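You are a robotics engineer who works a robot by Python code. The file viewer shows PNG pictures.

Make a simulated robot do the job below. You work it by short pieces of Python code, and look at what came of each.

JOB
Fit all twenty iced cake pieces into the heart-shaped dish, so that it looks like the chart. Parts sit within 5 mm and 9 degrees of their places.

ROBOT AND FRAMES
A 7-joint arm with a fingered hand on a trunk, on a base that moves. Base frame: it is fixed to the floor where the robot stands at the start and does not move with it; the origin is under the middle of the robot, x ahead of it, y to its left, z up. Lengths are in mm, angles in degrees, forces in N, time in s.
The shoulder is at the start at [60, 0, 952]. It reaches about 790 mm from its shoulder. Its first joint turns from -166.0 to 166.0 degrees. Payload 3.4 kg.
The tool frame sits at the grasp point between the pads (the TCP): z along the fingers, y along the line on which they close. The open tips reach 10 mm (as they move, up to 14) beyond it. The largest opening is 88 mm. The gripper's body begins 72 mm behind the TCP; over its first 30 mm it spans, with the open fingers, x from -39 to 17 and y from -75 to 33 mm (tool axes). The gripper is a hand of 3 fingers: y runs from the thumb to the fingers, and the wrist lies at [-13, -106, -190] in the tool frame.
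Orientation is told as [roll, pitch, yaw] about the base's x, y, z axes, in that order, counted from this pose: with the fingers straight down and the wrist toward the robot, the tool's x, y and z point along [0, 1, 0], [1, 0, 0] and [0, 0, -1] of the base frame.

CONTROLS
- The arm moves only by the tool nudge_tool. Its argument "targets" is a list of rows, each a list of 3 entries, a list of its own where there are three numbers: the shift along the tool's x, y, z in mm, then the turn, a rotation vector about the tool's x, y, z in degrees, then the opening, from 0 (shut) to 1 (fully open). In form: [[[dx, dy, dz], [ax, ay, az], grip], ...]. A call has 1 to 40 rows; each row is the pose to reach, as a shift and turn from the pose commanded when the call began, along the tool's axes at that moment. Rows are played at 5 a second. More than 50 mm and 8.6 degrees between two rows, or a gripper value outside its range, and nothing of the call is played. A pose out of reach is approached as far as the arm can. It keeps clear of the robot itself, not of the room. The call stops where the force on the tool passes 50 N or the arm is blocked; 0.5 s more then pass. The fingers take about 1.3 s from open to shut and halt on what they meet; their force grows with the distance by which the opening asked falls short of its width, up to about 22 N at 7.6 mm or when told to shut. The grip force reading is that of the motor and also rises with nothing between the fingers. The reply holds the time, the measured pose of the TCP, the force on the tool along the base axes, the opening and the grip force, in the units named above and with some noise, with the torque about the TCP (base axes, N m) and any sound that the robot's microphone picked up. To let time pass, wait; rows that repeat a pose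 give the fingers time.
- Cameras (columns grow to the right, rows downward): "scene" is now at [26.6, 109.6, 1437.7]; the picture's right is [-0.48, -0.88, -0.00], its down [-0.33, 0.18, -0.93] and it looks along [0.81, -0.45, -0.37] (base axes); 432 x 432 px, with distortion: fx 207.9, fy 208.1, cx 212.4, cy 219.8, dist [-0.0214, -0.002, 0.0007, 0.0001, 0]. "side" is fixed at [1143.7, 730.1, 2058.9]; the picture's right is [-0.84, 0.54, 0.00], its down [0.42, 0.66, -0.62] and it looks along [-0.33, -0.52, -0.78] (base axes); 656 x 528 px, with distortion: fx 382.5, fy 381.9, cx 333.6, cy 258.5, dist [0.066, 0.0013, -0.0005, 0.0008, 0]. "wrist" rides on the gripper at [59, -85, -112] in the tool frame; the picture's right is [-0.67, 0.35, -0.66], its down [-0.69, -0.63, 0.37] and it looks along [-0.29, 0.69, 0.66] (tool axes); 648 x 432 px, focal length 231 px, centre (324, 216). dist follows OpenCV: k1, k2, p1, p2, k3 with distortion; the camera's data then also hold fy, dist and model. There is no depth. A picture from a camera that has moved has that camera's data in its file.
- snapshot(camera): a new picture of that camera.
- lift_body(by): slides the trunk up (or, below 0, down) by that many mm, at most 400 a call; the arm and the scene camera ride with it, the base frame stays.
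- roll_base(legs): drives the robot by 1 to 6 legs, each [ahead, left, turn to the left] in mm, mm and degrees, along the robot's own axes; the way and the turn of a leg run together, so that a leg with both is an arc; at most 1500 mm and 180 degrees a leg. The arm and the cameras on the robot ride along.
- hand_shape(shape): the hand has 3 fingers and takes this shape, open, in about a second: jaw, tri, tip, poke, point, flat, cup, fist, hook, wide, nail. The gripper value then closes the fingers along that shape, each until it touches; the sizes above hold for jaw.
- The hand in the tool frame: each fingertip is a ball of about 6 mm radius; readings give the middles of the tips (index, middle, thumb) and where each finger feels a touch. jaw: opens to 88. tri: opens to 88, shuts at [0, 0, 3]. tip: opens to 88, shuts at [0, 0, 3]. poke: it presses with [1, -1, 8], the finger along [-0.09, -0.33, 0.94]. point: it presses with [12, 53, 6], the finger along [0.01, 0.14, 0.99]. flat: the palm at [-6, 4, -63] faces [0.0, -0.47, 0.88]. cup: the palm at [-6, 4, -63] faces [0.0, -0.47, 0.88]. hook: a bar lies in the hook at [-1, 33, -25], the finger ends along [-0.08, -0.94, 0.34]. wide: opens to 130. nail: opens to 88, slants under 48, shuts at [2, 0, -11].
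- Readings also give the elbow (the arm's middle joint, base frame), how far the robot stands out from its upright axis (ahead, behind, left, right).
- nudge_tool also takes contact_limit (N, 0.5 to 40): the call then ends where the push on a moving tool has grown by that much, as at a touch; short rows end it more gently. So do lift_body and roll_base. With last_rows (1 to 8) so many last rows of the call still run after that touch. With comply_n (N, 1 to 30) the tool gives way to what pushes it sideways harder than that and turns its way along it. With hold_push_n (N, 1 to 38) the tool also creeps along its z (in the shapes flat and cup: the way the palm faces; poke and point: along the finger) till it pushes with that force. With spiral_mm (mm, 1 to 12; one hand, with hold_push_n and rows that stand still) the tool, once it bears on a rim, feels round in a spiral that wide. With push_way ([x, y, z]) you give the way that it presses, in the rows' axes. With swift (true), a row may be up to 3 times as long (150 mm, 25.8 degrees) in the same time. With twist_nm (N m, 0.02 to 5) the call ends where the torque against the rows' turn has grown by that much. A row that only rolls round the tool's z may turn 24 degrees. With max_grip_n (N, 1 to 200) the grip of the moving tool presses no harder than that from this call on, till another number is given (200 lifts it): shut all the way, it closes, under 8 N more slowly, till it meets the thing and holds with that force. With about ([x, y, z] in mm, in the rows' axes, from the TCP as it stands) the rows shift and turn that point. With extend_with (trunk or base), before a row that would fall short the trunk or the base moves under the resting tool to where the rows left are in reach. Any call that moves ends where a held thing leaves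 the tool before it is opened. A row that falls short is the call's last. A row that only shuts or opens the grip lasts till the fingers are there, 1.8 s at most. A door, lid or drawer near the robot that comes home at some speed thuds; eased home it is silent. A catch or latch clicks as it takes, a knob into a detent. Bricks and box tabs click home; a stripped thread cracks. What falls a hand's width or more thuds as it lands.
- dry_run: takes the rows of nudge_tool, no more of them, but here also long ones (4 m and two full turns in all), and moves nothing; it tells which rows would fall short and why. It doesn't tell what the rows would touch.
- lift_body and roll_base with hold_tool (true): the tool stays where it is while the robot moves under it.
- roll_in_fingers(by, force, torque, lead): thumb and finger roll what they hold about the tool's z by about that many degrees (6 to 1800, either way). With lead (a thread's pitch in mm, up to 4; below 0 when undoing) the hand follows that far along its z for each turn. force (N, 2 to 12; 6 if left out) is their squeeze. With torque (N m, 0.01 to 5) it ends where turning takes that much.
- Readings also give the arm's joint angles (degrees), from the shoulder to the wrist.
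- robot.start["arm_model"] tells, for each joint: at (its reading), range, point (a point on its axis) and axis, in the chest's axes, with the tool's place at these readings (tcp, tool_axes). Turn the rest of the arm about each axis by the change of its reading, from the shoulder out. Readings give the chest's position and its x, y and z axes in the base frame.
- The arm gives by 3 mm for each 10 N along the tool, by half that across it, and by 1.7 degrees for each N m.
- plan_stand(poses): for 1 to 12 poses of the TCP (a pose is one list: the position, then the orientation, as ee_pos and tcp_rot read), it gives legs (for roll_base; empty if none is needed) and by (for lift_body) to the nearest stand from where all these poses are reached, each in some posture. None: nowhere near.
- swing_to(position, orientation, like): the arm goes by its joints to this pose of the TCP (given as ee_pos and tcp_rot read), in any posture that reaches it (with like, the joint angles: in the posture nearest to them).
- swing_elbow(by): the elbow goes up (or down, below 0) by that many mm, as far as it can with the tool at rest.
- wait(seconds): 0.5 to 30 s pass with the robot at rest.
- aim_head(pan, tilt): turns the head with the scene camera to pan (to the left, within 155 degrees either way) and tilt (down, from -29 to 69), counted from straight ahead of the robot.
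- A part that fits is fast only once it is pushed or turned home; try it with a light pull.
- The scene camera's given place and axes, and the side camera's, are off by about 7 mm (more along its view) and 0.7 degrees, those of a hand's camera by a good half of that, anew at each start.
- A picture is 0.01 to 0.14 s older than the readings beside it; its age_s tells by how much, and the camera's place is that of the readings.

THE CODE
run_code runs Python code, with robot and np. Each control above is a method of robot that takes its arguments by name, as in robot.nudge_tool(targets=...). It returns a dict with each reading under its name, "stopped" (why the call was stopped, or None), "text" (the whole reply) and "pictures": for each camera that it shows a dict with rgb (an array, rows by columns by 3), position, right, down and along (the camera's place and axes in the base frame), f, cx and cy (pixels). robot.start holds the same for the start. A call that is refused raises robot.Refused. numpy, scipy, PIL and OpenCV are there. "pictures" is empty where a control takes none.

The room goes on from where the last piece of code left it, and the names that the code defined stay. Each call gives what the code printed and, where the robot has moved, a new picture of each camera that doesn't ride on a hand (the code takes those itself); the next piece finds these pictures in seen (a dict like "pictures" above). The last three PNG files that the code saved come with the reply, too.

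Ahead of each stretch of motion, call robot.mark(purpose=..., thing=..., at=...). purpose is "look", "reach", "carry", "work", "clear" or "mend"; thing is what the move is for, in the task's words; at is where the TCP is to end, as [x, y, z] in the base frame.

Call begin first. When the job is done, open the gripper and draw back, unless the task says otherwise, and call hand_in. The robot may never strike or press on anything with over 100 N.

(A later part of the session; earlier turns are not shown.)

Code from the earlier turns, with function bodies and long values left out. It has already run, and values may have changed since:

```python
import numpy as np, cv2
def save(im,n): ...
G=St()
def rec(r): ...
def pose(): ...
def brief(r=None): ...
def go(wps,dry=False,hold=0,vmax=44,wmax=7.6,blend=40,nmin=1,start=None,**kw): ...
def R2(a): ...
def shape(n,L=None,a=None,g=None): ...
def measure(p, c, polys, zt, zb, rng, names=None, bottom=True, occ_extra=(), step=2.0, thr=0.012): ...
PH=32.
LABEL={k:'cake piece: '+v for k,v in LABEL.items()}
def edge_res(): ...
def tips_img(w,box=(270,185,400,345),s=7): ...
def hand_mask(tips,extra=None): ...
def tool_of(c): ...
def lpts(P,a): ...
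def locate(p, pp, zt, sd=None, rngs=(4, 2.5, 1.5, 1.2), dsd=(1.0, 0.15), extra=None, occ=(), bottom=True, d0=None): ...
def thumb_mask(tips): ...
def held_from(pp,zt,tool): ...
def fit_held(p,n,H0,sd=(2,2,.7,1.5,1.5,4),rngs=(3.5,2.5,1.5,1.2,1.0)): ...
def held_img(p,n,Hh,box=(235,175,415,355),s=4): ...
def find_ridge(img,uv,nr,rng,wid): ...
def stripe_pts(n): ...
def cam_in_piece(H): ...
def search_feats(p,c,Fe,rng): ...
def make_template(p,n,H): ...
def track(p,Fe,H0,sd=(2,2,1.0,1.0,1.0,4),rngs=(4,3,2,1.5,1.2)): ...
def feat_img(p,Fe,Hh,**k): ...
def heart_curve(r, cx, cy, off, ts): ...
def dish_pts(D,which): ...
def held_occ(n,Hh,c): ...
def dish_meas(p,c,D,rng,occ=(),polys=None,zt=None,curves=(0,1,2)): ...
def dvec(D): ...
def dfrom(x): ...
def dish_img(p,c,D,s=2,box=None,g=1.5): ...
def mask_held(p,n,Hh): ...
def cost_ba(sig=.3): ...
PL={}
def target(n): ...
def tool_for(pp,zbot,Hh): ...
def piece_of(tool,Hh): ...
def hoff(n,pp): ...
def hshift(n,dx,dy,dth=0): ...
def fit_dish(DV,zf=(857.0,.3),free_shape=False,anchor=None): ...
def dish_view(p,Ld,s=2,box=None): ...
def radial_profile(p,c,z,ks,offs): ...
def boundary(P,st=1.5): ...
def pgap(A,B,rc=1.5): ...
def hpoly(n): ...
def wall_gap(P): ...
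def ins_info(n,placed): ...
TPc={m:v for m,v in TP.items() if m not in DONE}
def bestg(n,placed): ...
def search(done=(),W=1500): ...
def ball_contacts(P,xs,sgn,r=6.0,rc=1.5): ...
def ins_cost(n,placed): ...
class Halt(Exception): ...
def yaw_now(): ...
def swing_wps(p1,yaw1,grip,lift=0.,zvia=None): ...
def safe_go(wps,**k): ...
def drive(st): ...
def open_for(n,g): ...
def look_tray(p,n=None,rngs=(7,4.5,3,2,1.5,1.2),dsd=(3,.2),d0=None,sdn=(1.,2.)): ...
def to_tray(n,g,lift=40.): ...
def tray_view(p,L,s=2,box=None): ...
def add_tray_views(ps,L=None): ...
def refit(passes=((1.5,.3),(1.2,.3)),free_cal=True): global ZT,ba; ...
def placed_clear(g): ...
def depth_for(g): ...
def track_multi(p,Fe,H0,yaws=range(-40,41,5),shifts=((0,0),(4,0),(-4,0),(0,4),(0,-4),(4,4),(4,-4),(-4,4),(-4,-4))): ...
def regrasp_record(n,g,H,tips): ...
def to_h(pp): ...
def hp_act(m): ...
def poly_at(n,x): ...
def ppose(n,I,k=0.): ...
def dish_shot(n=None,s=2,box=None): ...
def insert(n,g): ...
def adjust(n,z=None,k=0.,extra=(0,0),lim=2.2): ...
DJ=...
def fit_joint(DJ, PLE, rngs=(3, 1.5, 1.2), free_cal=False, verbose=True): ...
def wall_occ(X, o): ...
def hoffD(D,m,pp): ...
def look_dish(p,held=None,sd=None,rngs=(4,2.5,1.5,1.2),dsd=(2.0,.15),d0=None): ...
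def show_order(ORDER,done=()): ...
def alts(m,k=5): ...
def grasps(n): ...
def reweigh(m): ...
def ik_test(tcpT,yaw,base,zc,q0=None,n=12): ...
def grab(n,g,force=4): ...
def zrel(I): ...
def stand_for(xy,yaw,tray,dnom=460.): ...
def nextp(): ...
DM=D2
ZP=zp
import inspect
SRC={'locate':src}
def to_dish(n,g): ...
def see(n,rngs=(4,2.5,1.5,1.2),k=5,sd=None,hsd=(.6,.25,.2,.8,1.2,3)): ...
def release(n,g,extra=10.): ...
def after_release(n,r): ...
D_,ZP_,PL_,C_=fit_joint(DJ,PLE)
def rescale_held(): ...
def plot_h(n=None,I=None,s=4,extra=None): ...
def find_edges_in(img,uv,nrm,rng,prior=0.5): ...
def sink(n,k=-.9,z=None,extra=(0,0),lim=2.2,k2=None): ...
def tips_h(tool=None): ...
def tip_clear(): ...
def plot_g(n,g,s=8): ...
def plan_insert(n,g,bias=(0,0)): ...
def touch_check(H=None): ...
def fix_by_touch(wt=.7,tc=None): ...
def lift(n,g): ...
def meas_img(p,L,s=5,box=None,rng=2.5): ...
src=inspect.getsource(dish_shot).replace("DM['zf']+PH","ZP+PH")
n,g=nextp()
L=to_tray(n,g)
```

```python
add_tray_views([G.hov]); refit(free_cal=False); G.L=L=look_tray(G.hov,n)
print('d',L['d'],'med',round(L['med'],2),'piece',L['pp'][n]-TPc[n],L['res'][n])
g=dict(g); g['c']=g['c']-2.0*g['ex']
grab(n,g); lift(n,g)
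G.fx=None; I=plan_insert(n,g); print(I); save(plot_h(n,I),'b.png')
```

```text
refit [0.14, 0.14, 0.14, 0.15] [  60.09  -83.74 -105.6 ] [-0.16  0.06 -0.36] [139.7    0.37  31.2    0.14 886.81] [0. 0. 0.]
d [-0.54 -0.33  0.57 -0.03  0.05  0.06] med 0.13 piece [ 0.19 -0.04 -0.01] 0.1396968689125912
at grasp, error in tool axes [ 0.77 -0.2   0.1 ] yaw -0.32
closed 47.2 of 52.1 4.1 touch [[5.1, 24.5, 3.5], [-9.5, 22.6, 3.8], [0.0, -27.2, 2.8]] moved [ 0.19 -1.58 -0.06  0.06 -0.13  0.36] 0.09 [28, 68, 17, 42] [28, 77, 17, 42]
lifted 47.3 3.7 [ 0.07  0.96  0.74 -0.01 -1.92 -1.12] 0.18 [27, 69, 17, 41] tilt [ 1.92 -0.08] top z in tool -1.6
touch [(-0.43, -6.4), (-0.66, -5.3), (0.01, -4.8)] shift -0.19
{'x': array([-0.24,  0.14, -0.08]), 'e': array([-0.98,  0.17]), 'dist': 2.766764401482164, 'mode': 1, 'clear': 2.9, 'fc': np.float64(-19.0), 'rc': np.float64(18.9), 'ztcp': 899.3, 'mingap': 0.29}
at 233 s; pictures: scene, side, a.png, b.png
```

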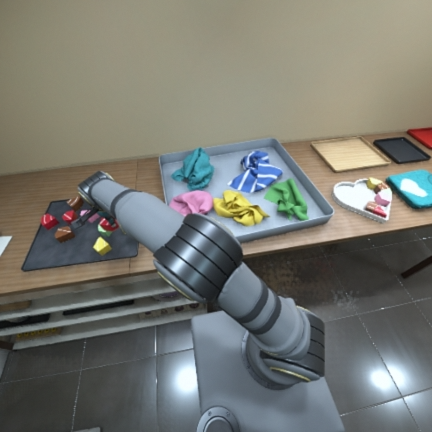

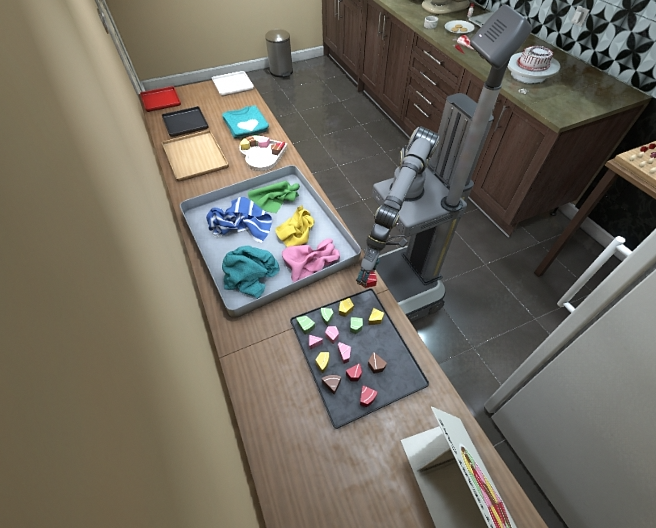

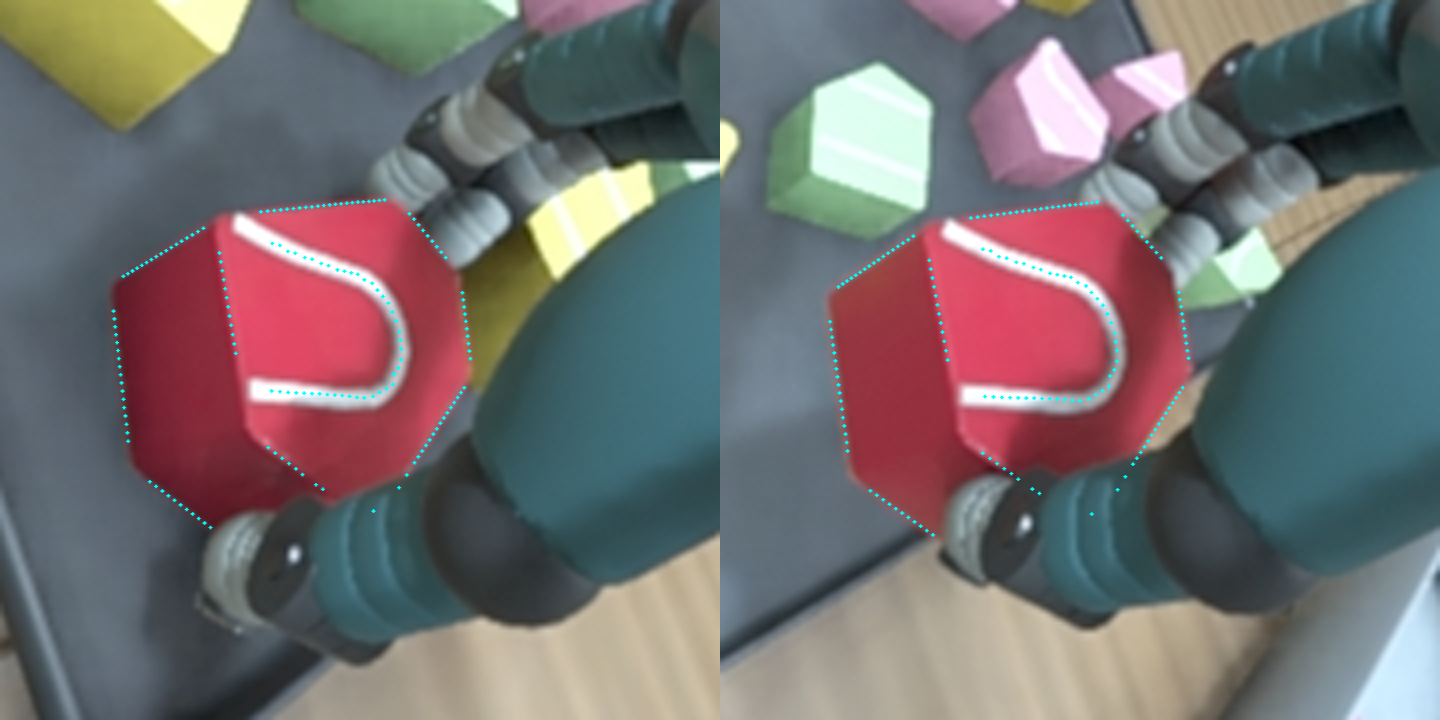

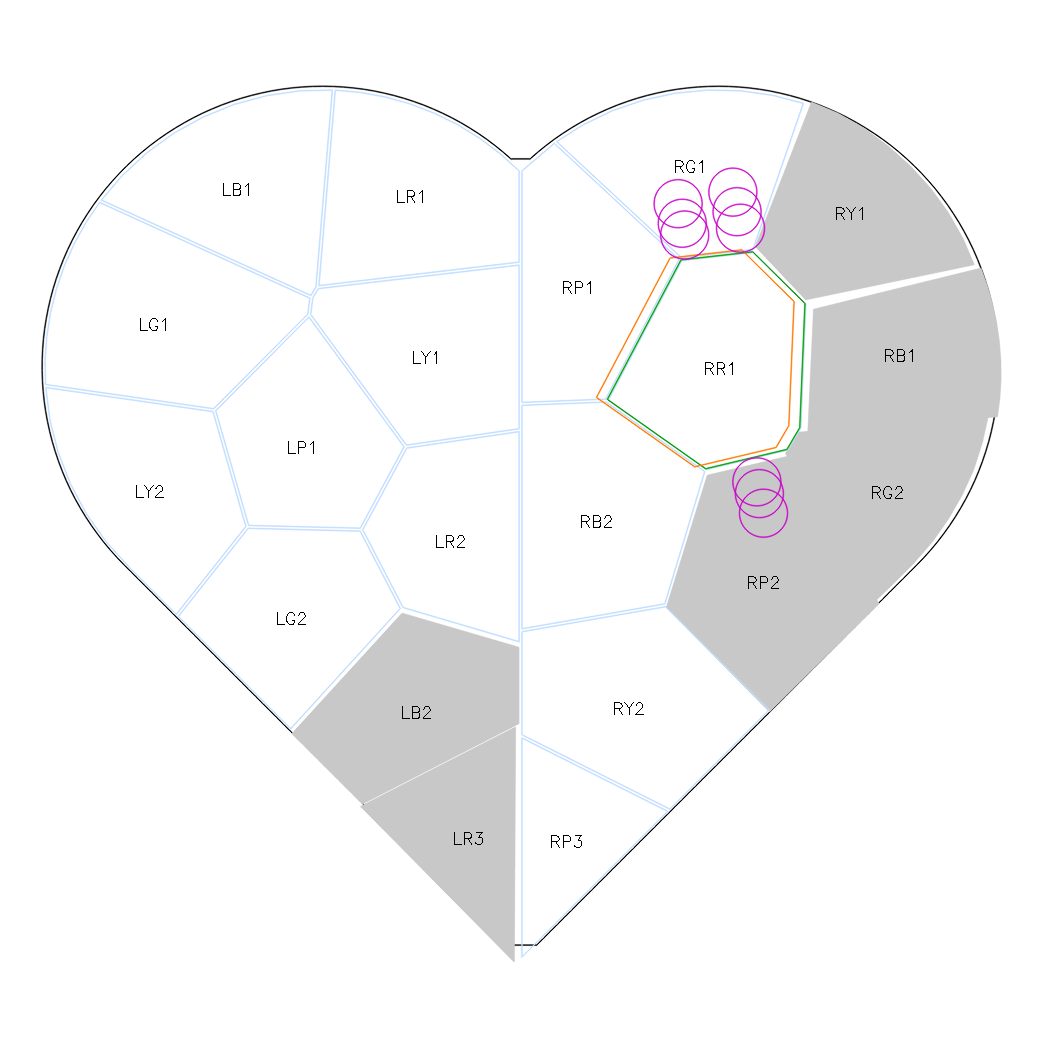

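```python
G.fx=(.6,-.3,0); to_dish(n,g); G.fx=None
print({m:hoff(m,G.L['pp'][m]) for m in PL},G.L['cnt'])
save(dish_shot(n,2),'a.png')
```

```text
{'x': [0.6, -0.3, 0.0], 'e': [-0.98, 0.17], 'dist': 3.37, 'mode': 1, 'clear': 2.4, 'fc': np.float64(-18.7), 'rc': np.float64(19.3), 'ztcp': 899.3, 'mingap': -0.67}
stand [-366.   -828.76] [462.4 -29.6  42.5  -0. ] yaw 13
t 240.5 stop None ee(T) [  196.2 -1022.1   922.5] rot [1.9, -0.1, 5.6] F [-1.2, 0.4, -0.5] open 45.6 4.0 q [18.1, 39.8, -16.0, 86.9, 59.7, 41.0, -82.7] chest(T) [-364.1 -833.9 1083.4] hd -0.01
  held [ 0.5  0.5  0.1  1.3  0.  -2.1] 0.24 [27, 67, 17, 42] | dish d [1.4 0.7 0.5] 0.12 355 | off [-2.56 -0.35  1.78] z 895.1 tilt [1.2 0.3] {'RB1': [1.2, 0.2, 0.4], 'RG2': [0.3, 0.9, -0.3]}
{'RP2': array([-0.36, -0.96, -0.8 ]), 'LR3': array([-1.1 , -0.99, -0.49]), 'RY1': array([ 0.32,  0.05, -2.19]), 'RB1': array([ 0.9 , -0.14,  0.06]), 'RG2': array([-2.18, -0.55, -0.76]), 'LB2': array([-0.22, -0.62, -0.15])} {'RP2': 54, 'LR3': 7, 'RY1': 0, 'RB1': 16, 'RG2': 38, 'LB2': 20}
at 241 s; pictures: scene, side, a.png
```

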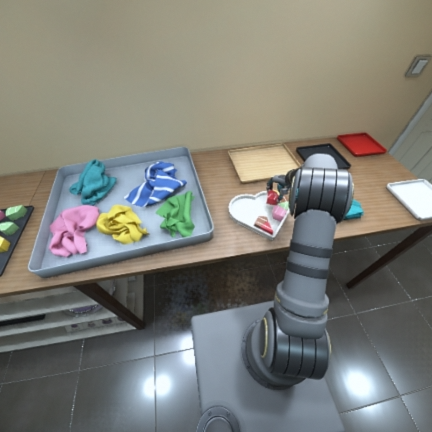

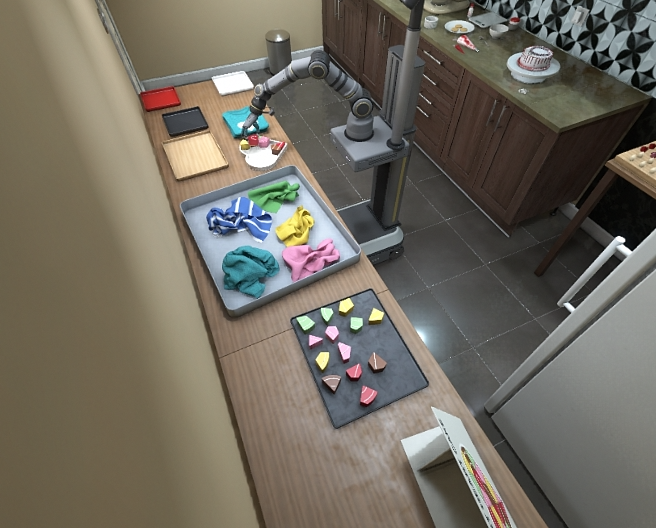

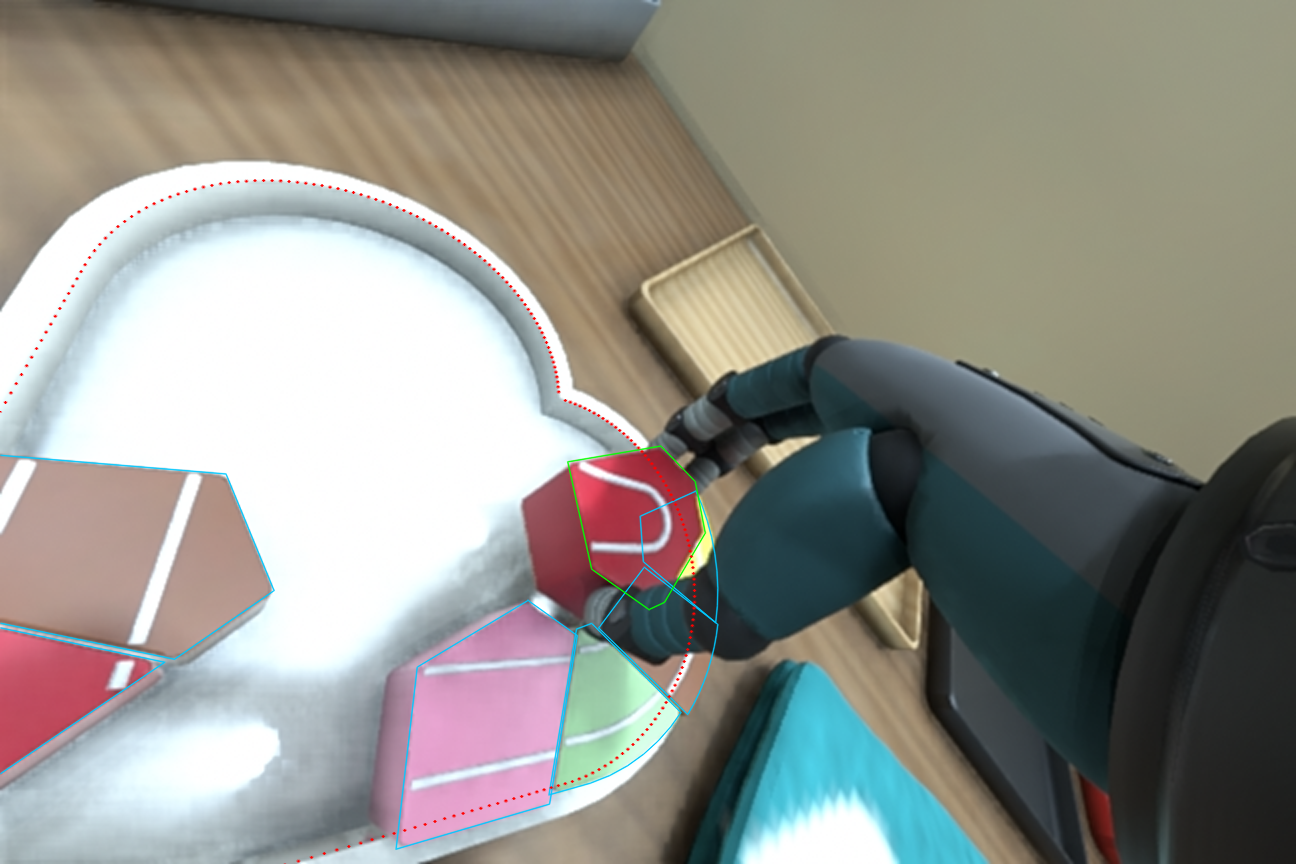

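```python
print(G.last['touch'],G.last['fingertips'])
F=track(G.p,G.Fe,G.H0,sd=(2,2,.5,2,2,5)); print(F['x'],F['med'],F['n'],touch_check(F['H']))
save(np.hstack([feat_img(G.wc,G.Fe,G.H0),feat_img(G.p,G.Fe,F['H'])]),'a.png')
```

```text
[[6.5, 25.0, 4.2], [-7.7, 25.1, 3.9], [0.2, -25.3, 2.5]] [[6.2, 28.9, 3.9], [-9.7, 28.1, 4.5], [-0.6, -30.0, 2.4]]
[ 0.43  0.73  0.36  1.74 -0.25 -2.23] 0.2 [28, 67, 17, 42] [(-0.84, -4.8), (-0.05, -5.0), (-0.51, -4.7)]
at 241 s; pictures: a.png
```

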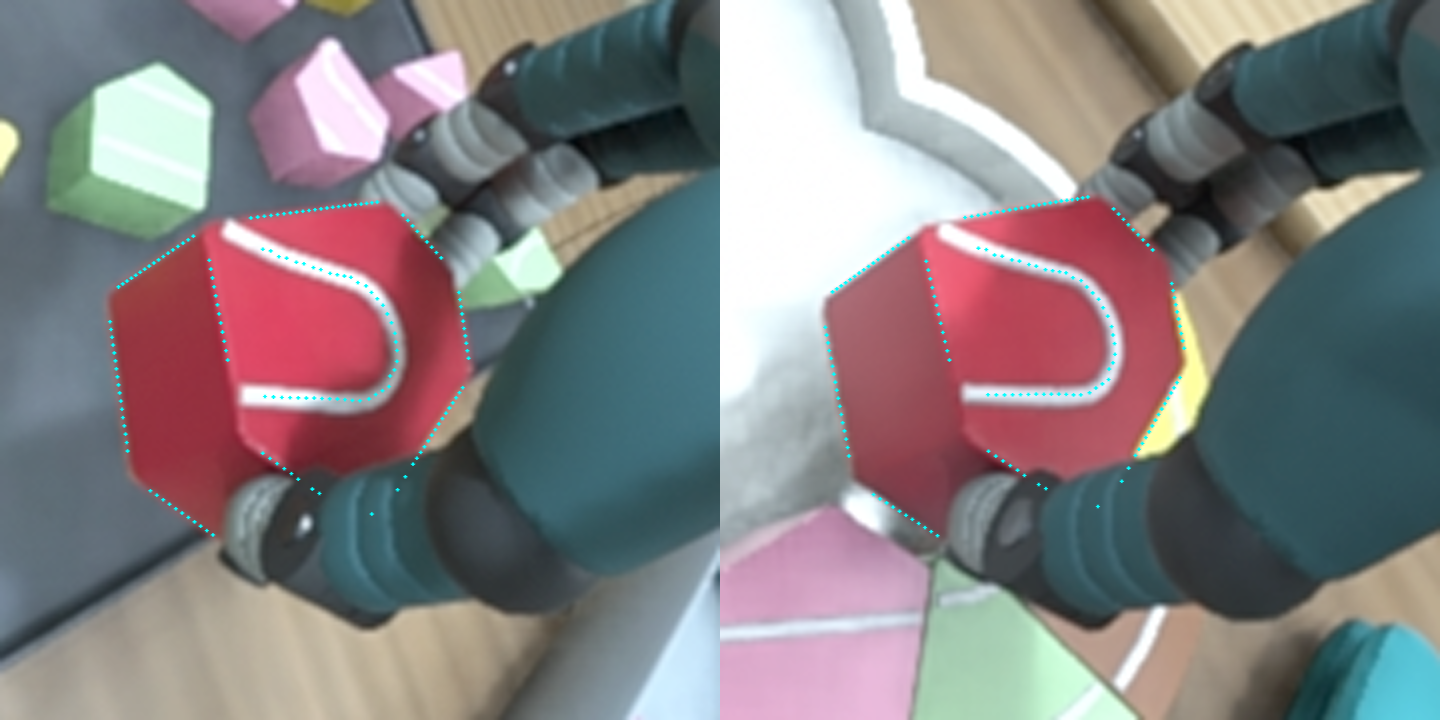

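```python
G.H0=G.H=F['H']; PL['RG2']=hshift('RG2',-1.8,-.7,-.6); PL['RB1']=hshift('RB1',1.1,-1.0,-.2)
G.I['dist']=4.2; G.I['e']=np.array([-.99,.1])
insert(n,g); brief(); tip_clear()
save(dish_shot(n,4,(170,180,400,430)),'a.png')
```

```text
stop: stopped in row 8: the force on the tool changed by as much as was asked; the commanded pose now lies on the row's line, as far along as the tool got [0.0, -0.6, 1.6] zr 870.7
  held [-0.1 -0.1 -0.1 -0.8  2.4  0.9] 0.19 [20, 65, 17, 42] | dish d [0.9 0.4 0.9] 0.12 326 | off [-1.02 -1.5  -0.52] z 872.3 tilt [-0.3 -2.6] {'LR3': [-0.5, 0.0, -0.2], 'RB1': [0.7, 0.1, 0.3]}
t 242.9 stop stopped in row 8: the force on the tool changed by as much as was asked; the commanded pose now lies on the row's line, as far along as the tool got ee(T) [  193.6 -1024.8   901.2] rot [2.4, -1.4, 3.9] F [0.0, -0.6, 1.6] open 45.9 4.3 q [19.1, 41.9, -15.2, 88.6, 65.7, 38.7, -88.1] chest(T) [-364.2 -833.8 1083.4] hd -0.01
index [ 43.2 177.8] z 898.2 {} wall 39.5
middle [ 57.  178.6] z 897.0 {'RY1': -4.2} wall 38.5
thumb [ 58.  119.2] z 897.1 {'RP2': -10.7, 'RG2': 4.7} wall 43.3
at 243 s; pictures: scene, side, a.png
```

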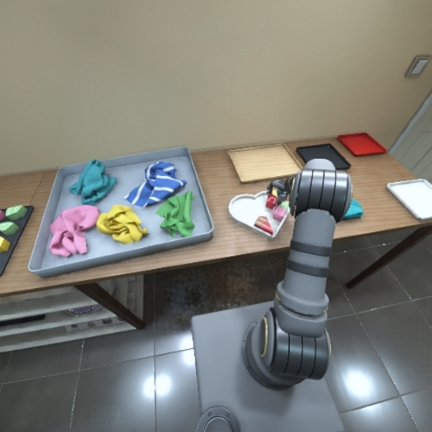

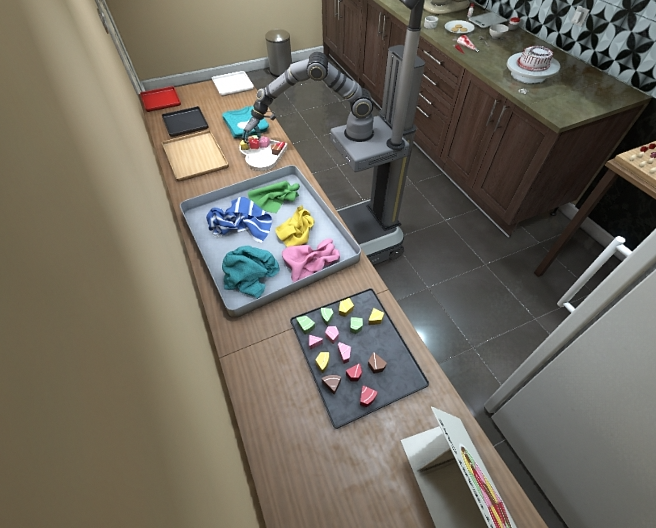

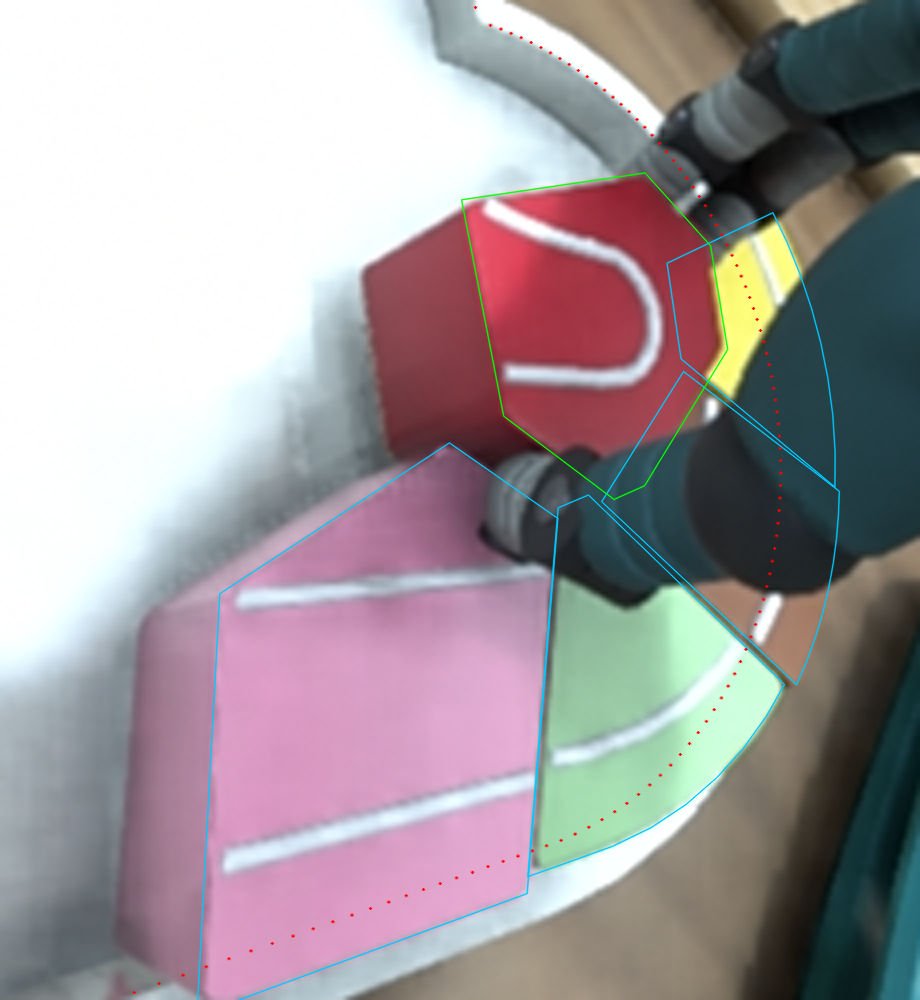

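```python
G.H0=G.H; G.I['x']=np.array([.3,-.2,0]); adjust(n,z=870.5,lim=3.); brief(); tip_clear()
save(dish_shot(n,4,(170,180,400,430)),'a.png')
```

```text
  stop: None [-0.2, -0.1, 3.9]
  held [ 0.  -0.1 -0.  -0.4  0.5  0.1] 0.2 [19, 63, 17, 42] | dish d [1.2 1.2 0.4] 0.12 325 | off [-1.08 -0.86 -0.6 ] z 872.0 tilt [-0.4 -1. ] {'RB1': [0.9, -0.0, 0.3]}
t 243.8 stop None ee(T) [  195.3 -1024.1   900.6] rot [0.3, -1.0, 4.0] F [-0.2, -0.1, 3.9] open 46.1 3.3 q [18.1, 41.2, -15.4, 89.6, 65.4, 36.4, -88.6] chest(T) [-364.4 -833.7 1083.5] hd -0.01
index [ 42.8 178.5] z 897.6 {} wall 38.8
middle [ 56.7 179.3] z 896.9 {'RY1': -3.7} wall 37.9
thumb [ 57.7 119.9] z 897.1 {'RP2': -9.9, 'RG2': 4.6} wall 44.0
at 244 s; pictures: scene, side, a.png
```

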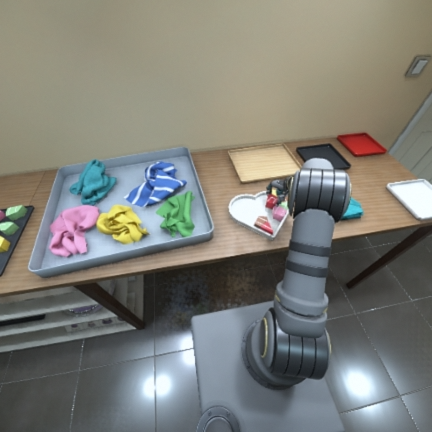

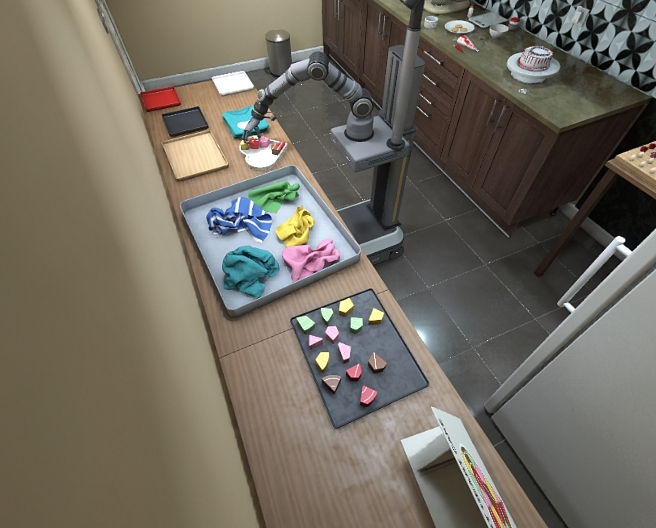

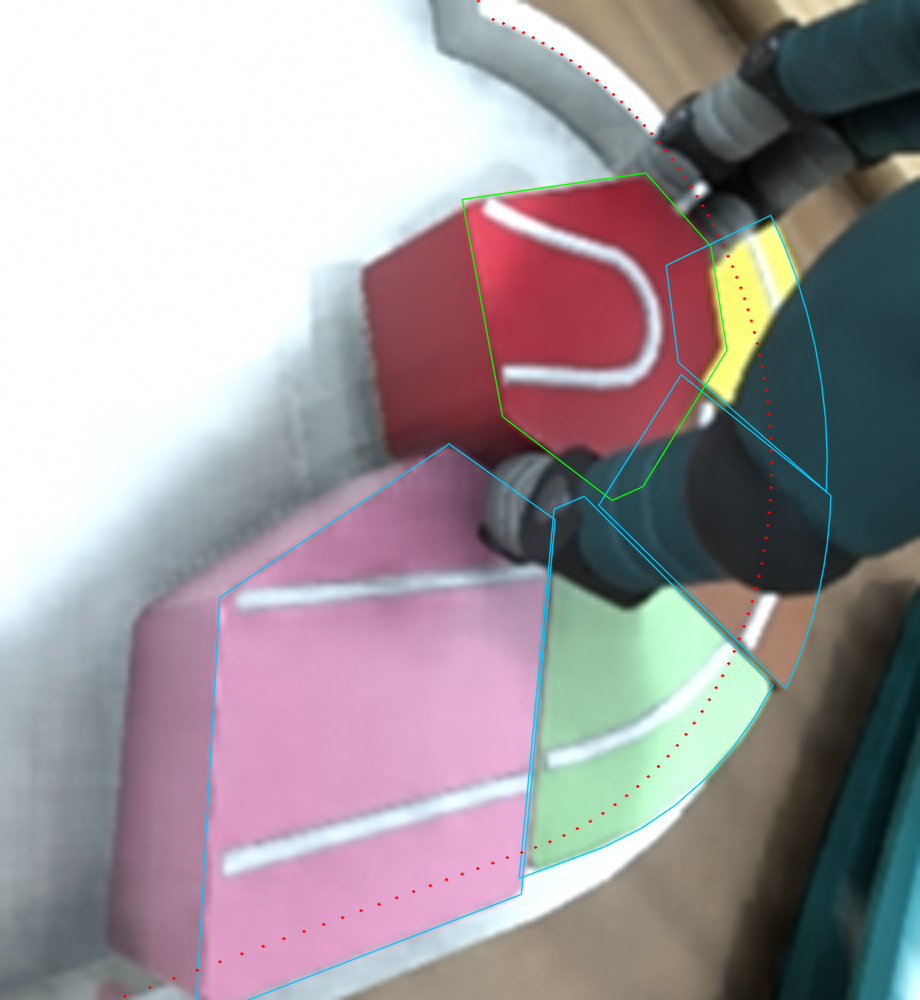

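```python
print(G.last['touch'])
src=SRC['plan_insert'].replace("899.3","902.2"); SRC['plan_insert']=src; exec(src)
G.H0=G.H; I=G.I; I['ztcp']=902.2; T=lambda k,z:tool_for(ppose(n,I,k),z,G.H)+(0.,)
t0,R0=G.L['tool']; r=go([(t0+[0,0,1.2],R0,0.),T(0,873.2)],vmax=2,blend=.5,start=G.L['tool']); see(n); brief(); tip_clear()
save(dish_shot(n,4,(170,180,400,430)),'a.png')
```

```text
[[4.3, 25.3, 2.9], [-8.4, 25.1, 4.9], [1.0, -30.7, 5.9]]
  held [ 0.  -0.  -0.  -0.2  0.2 -0.2] 0.2 [21, 61, 17, 42] | dish d [0.1 0.3 1. ] 0.14 317 | off [-0.23  0.86  0.23] z 871.8 tilt [-0.2  0. ] {'RB1': [0.9, -0.1, 0.2]}
t 245.5 stop None ee(T) [  196.1 -1024.5   899.6] rot [-0.8, -0.5, 4.5] F [0.1, -0.1, 1.9] open 46.1 4.6 q [17.4, 41.3, -15.8, 89.2, 64.4, 35.8, -88.4] chest(T) [-364.2 -833.8 1083.4] hd -0.01
index [ 43.1 180.2] z 897.1 {} wall 37.2
middle [ 57.  181.1] z 896.7 {'RY1': -3.3} wall 36.1
thumb [ 58.6 121.8] z 897.2 {'RP2': -8.3, 'RG2': 2.8} wall 44.6
at 245 s; pictures: scene, side, a.png
```

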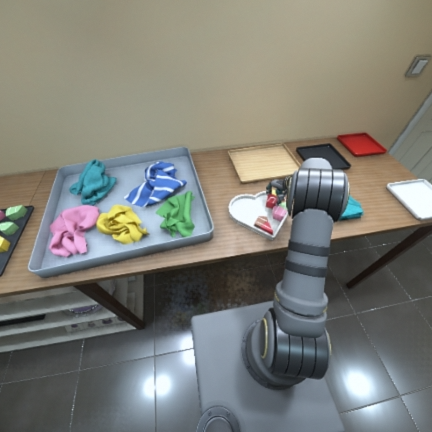

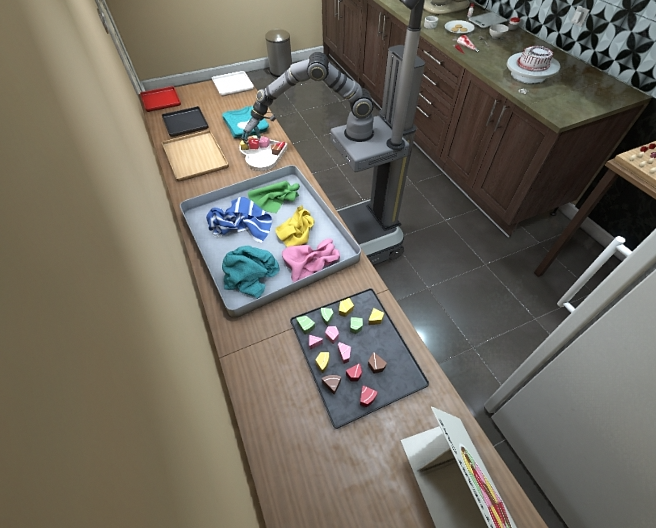

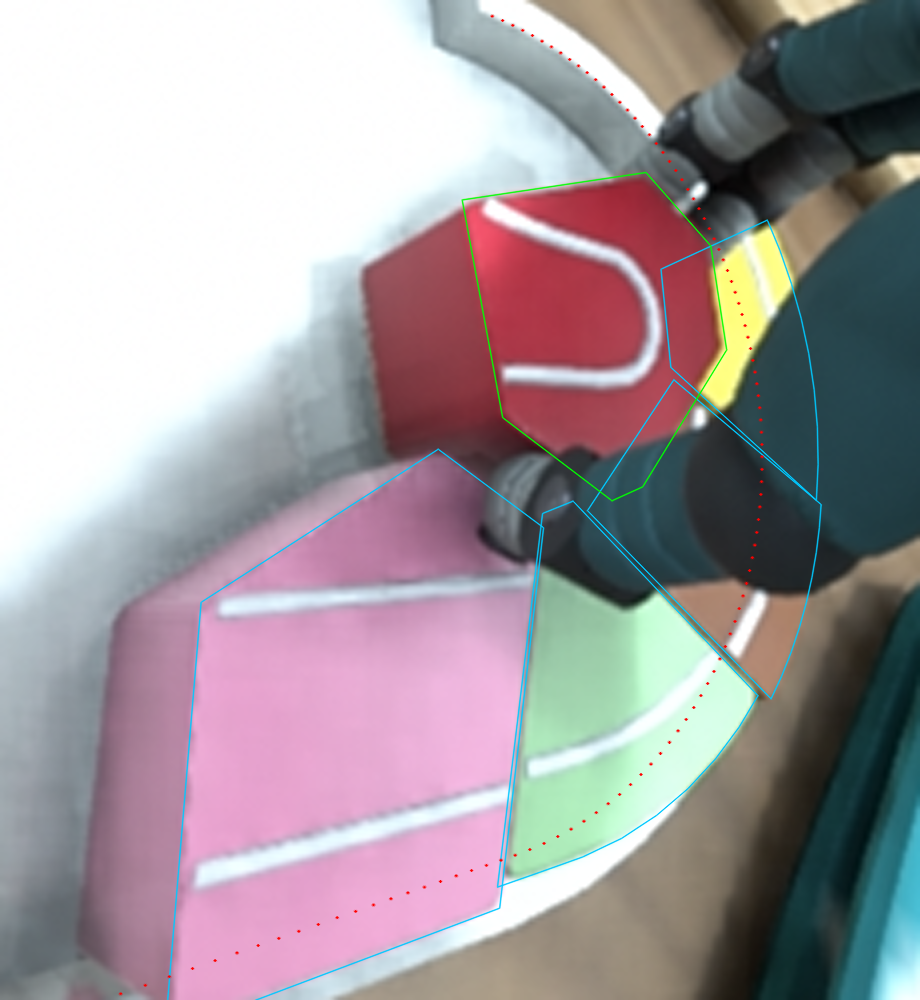

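```python
def release(n,g,extra=10.,pre=None):
    robot.mark(purpose='clear',thing=LABEL[n],at=(pose()[0]+[0,0,45]).round(0).tolist())
    og=(G.last['opening']+extra)/88; rows=[[[0,0,0],[0,0,0],og]]; G.pc0=G.pc
    if pre is not None:
        w=np.r_[R2(DM['pose'][2])@pre[:2],pre[2]]; s=(G.L['tool'][1].T@w).tolist(); rows=[[s,[0,0,0],0.],[s,[0,0,0],0.],[s,[0,0,0],og]]
        G.pc0=(G.pc[0]+np.r_[w[:2],0],G.pc[1]+w[2],G.pc[2]); G.L=dict(G.L,tool=(G.L['tool'][0]+w,G.L['tool'][1]))
    r=rec(robot.nudge_tool(targets=rows)); G.grip=og
    after_release(n,r)
release(n,g,extra=7.,pre=np.array([.5,-.8,2.0])); brief()
print({m:hoff(m,PL[m]) for m in PL})
save(dish_shot(None,4,(170,180,400,430)),'a.png')
```

```text
released RR1 touch None track [-0.31  0.05  1.69] off [-0.28 -0.2   1.63] z 858.8 tilt [ 0.8 -0.7] 0.11 [18, 73, 17, 42]
t 246.9 stop None ee(T) [  196.3 -1025.3   900.7] rot [-0.8, -0.5, 4.5] F [0.1, 0.5, -0.5] open 53.3 0.1 q [17.4, 41.1, -15.8, 89.3, 64.2, 36.0, -88.3] chest(T) [-364.1 -833.8 1083.4] hd -0.01
{'RP2': array([-0.03, -0.98, -0.67]), 'LR3': array([-0.9 , -1.4 , -0.62]), 'RY1': array([ 0.57,  0.45, -2.23]), 'RB1': array([ 1.38, -0.14, -0.19]), 'RG2': array([-1.47, -0.82, -0.65]), 'LB2': array([-0.2 , -0.57, -0.1 ]), 'RR1': array([-0.28, -0.2 ,  1.63])}
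at 247 s; pictures: scene, side, a.png
```

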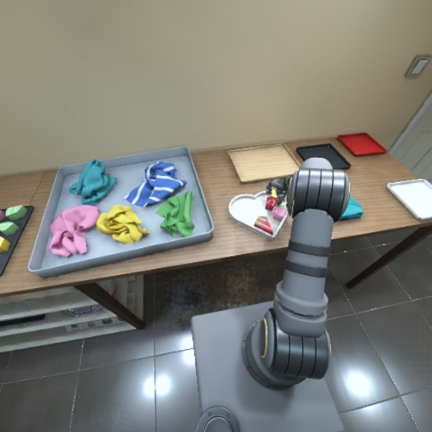

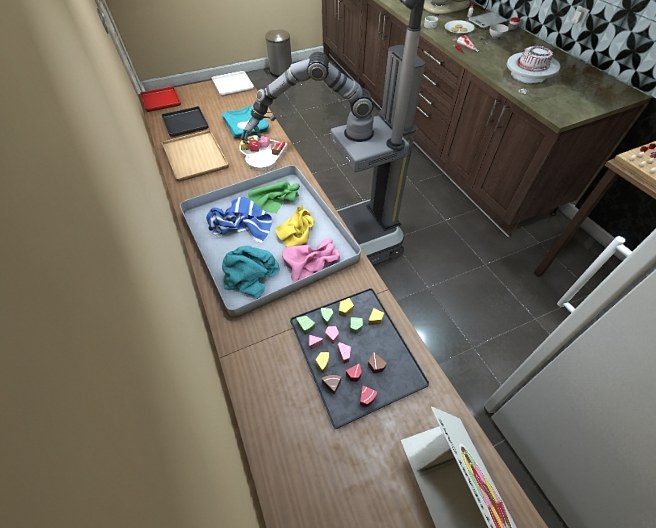

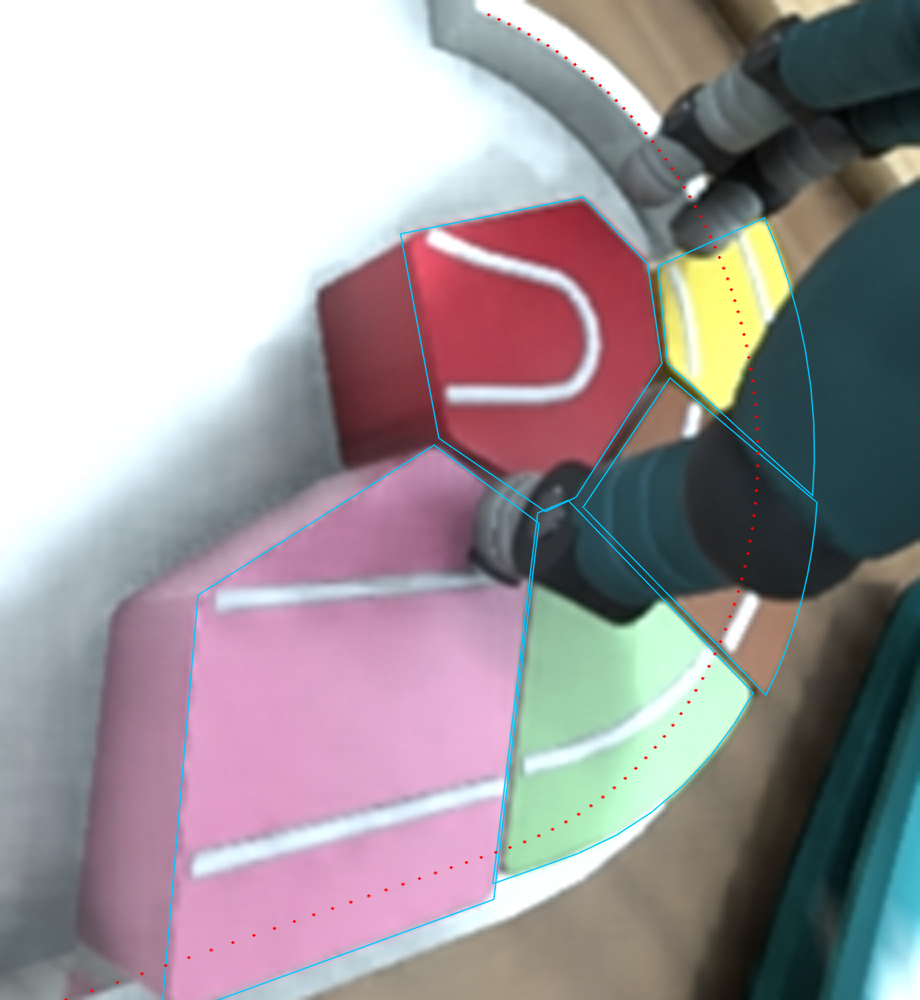

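```python
G.drel=dict(p=G.p,d=G.L['d'].copy(),ep={m:m for m in PL},sxy=2.5); DJ.append(G.drel)
n,g=nextp(); L=to_tray(n,g)
save(tray_view(G.hov,L),'a.png'); save(plot_g(n,g,5),'b.png'); alts(n)
```

```text
stand [-252.    -45.19] [487.5  25.9  92.6   2.3]
t 257.5 stop None ee(T) [184.2 252.9 916.4] rot [-0.1, 0.1, 111.0] F [0.0, -0.6, 0.7] open 64.6 0.0 q [-18.5, 45.4, 10.3, 77.3, 33.5, 63.6, -108.9] chest(T) [-254.3  -46.1 1082.8] hd 0.34
d [-0.29  0.63 -0.4  -0.12 -0.02 -0.12] med 0.11 piece [ 0.28 -0.04  0.06] [0.29 0.25 0.31] 73 0.06774326495873738
    RB2 q 6 ph 279.0 w 53 (1, 1, 6) 0.46 4 off 2.0 yaw -58 -170 yc 79.9
    RB2 q 9 ph 96.0 w 54 (-3, -4, -3) 0.69 4 off 6.0 yaw 119 7 yc 4.8
    RB2 q 10 ph 177.0 w 42 (3, 3, 13) 0.36 8 off 2.0 yaw -160 88 yc 314.8
    RB2 q 12 ph 348.0 w 43 (-4, -4, -11) 0.72 10 off 0.0 yaw 11 -101 yc 0.8
    RB2 q 29 ph 9.0 w 43 (44, -25, 10) 0.19 21 off 8.0 yaw 32 -80 yc -0.7
at 258 s; pictures: scene, side, a.png, b.png
```

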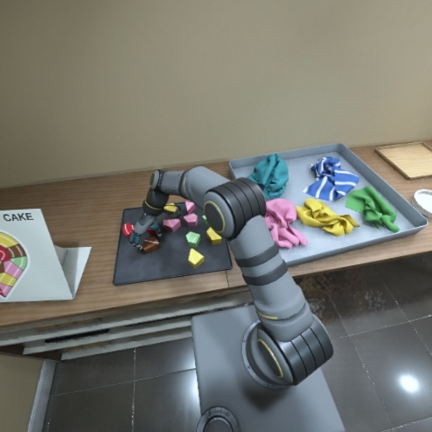

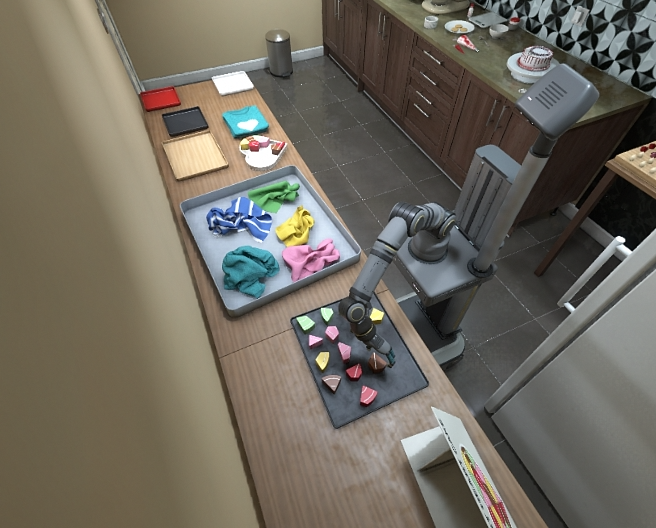

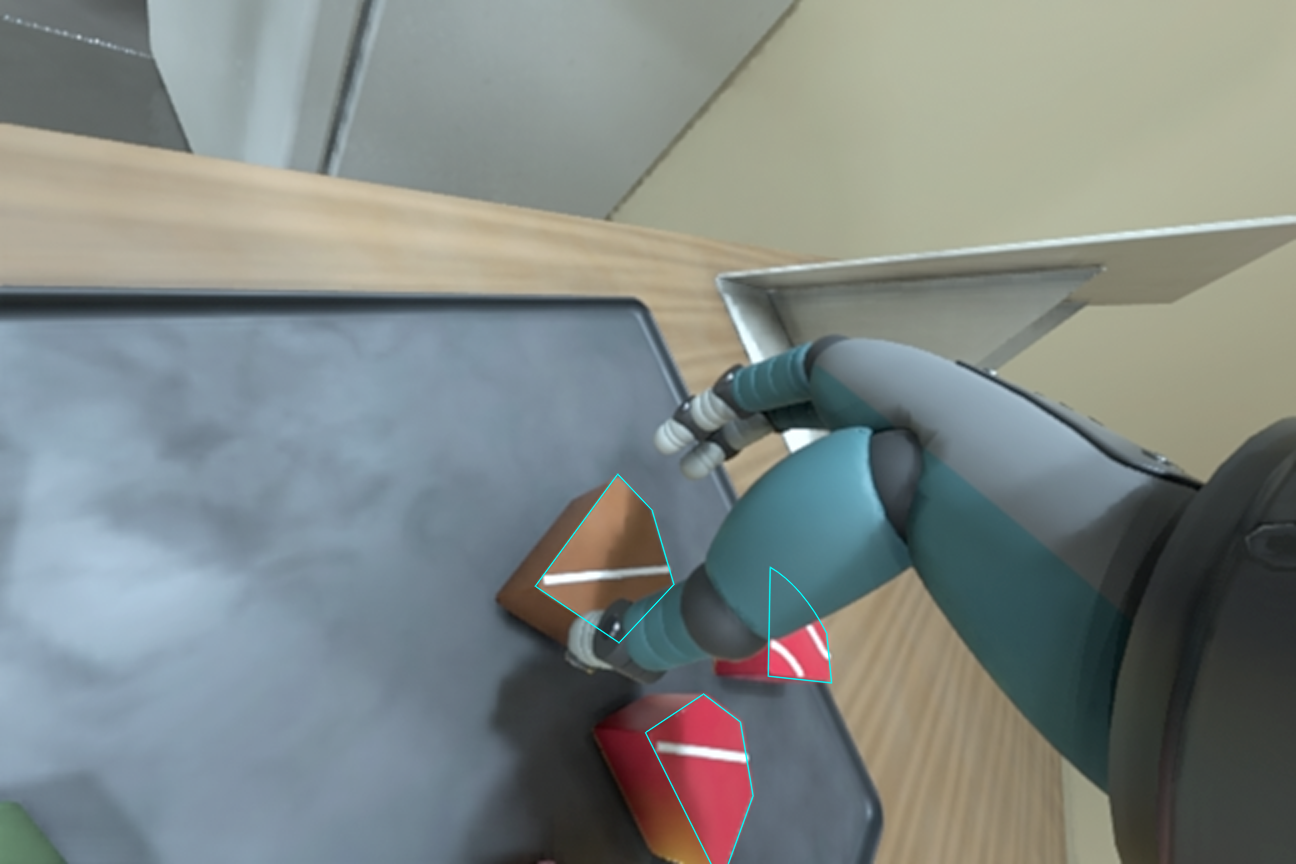

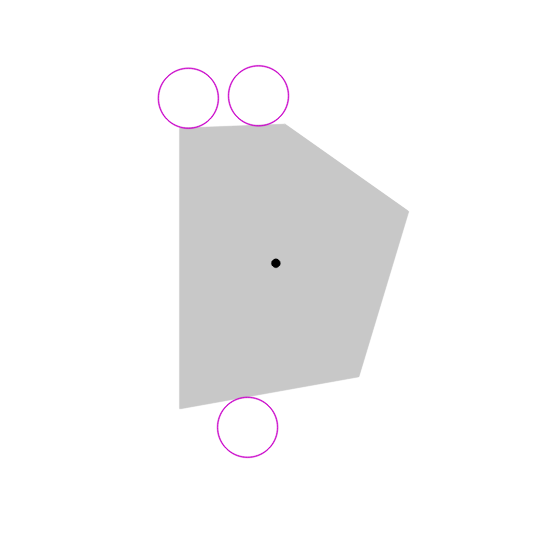

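```python
g=dict(g); g['c']=g['c']-1.0*g['ex']
grab(n,g); lift(n,g)
G.fx=None; I=plan_insert(n,g); print(I); save(plot_h(n,I),'b.png')
```

```text
at grasp, error in tool axes [-0.18  1.7   1.39] yaw -0.17
corrected [ 0.13 -0.51  0.04]
closed 50.4 of 54.7 3.9 touch [[4.8, 25.3, 3.1], [-9.1, 25.6, 4.2], [0.4, -28.5, 3.1]] moved [-0.07 -2.9   0.09  0.34 -0.01 -1.42] 0.06 [45, 45, 8, 24] [46, 50, 8, 23]
lifted 50.4 4.1 [ 0.35 -0.03 -0.05  0.1  -1.3   0.4 ] 0.08 [45, 43, 8, 24] tilt [1.17 0.47] top z in tool -3.9
touch [(0.07, -7.5), (0.01, -6.9), (-0.75, -7.4)] shift 0.28
{'x': array([-0.21, -0.26,  0.22]), 'e': array([-0.94, -0.34]), 'dist': 2.805951596103904, 'mode': 1, 'clear': 2.9, 'fc': np.float64(0.9), 'rc': np.float64(32.6), 'ztcp': 0.0, 'mingap': 0.27}
at 263 s; pictures: scene, side, a.png, b.png
```

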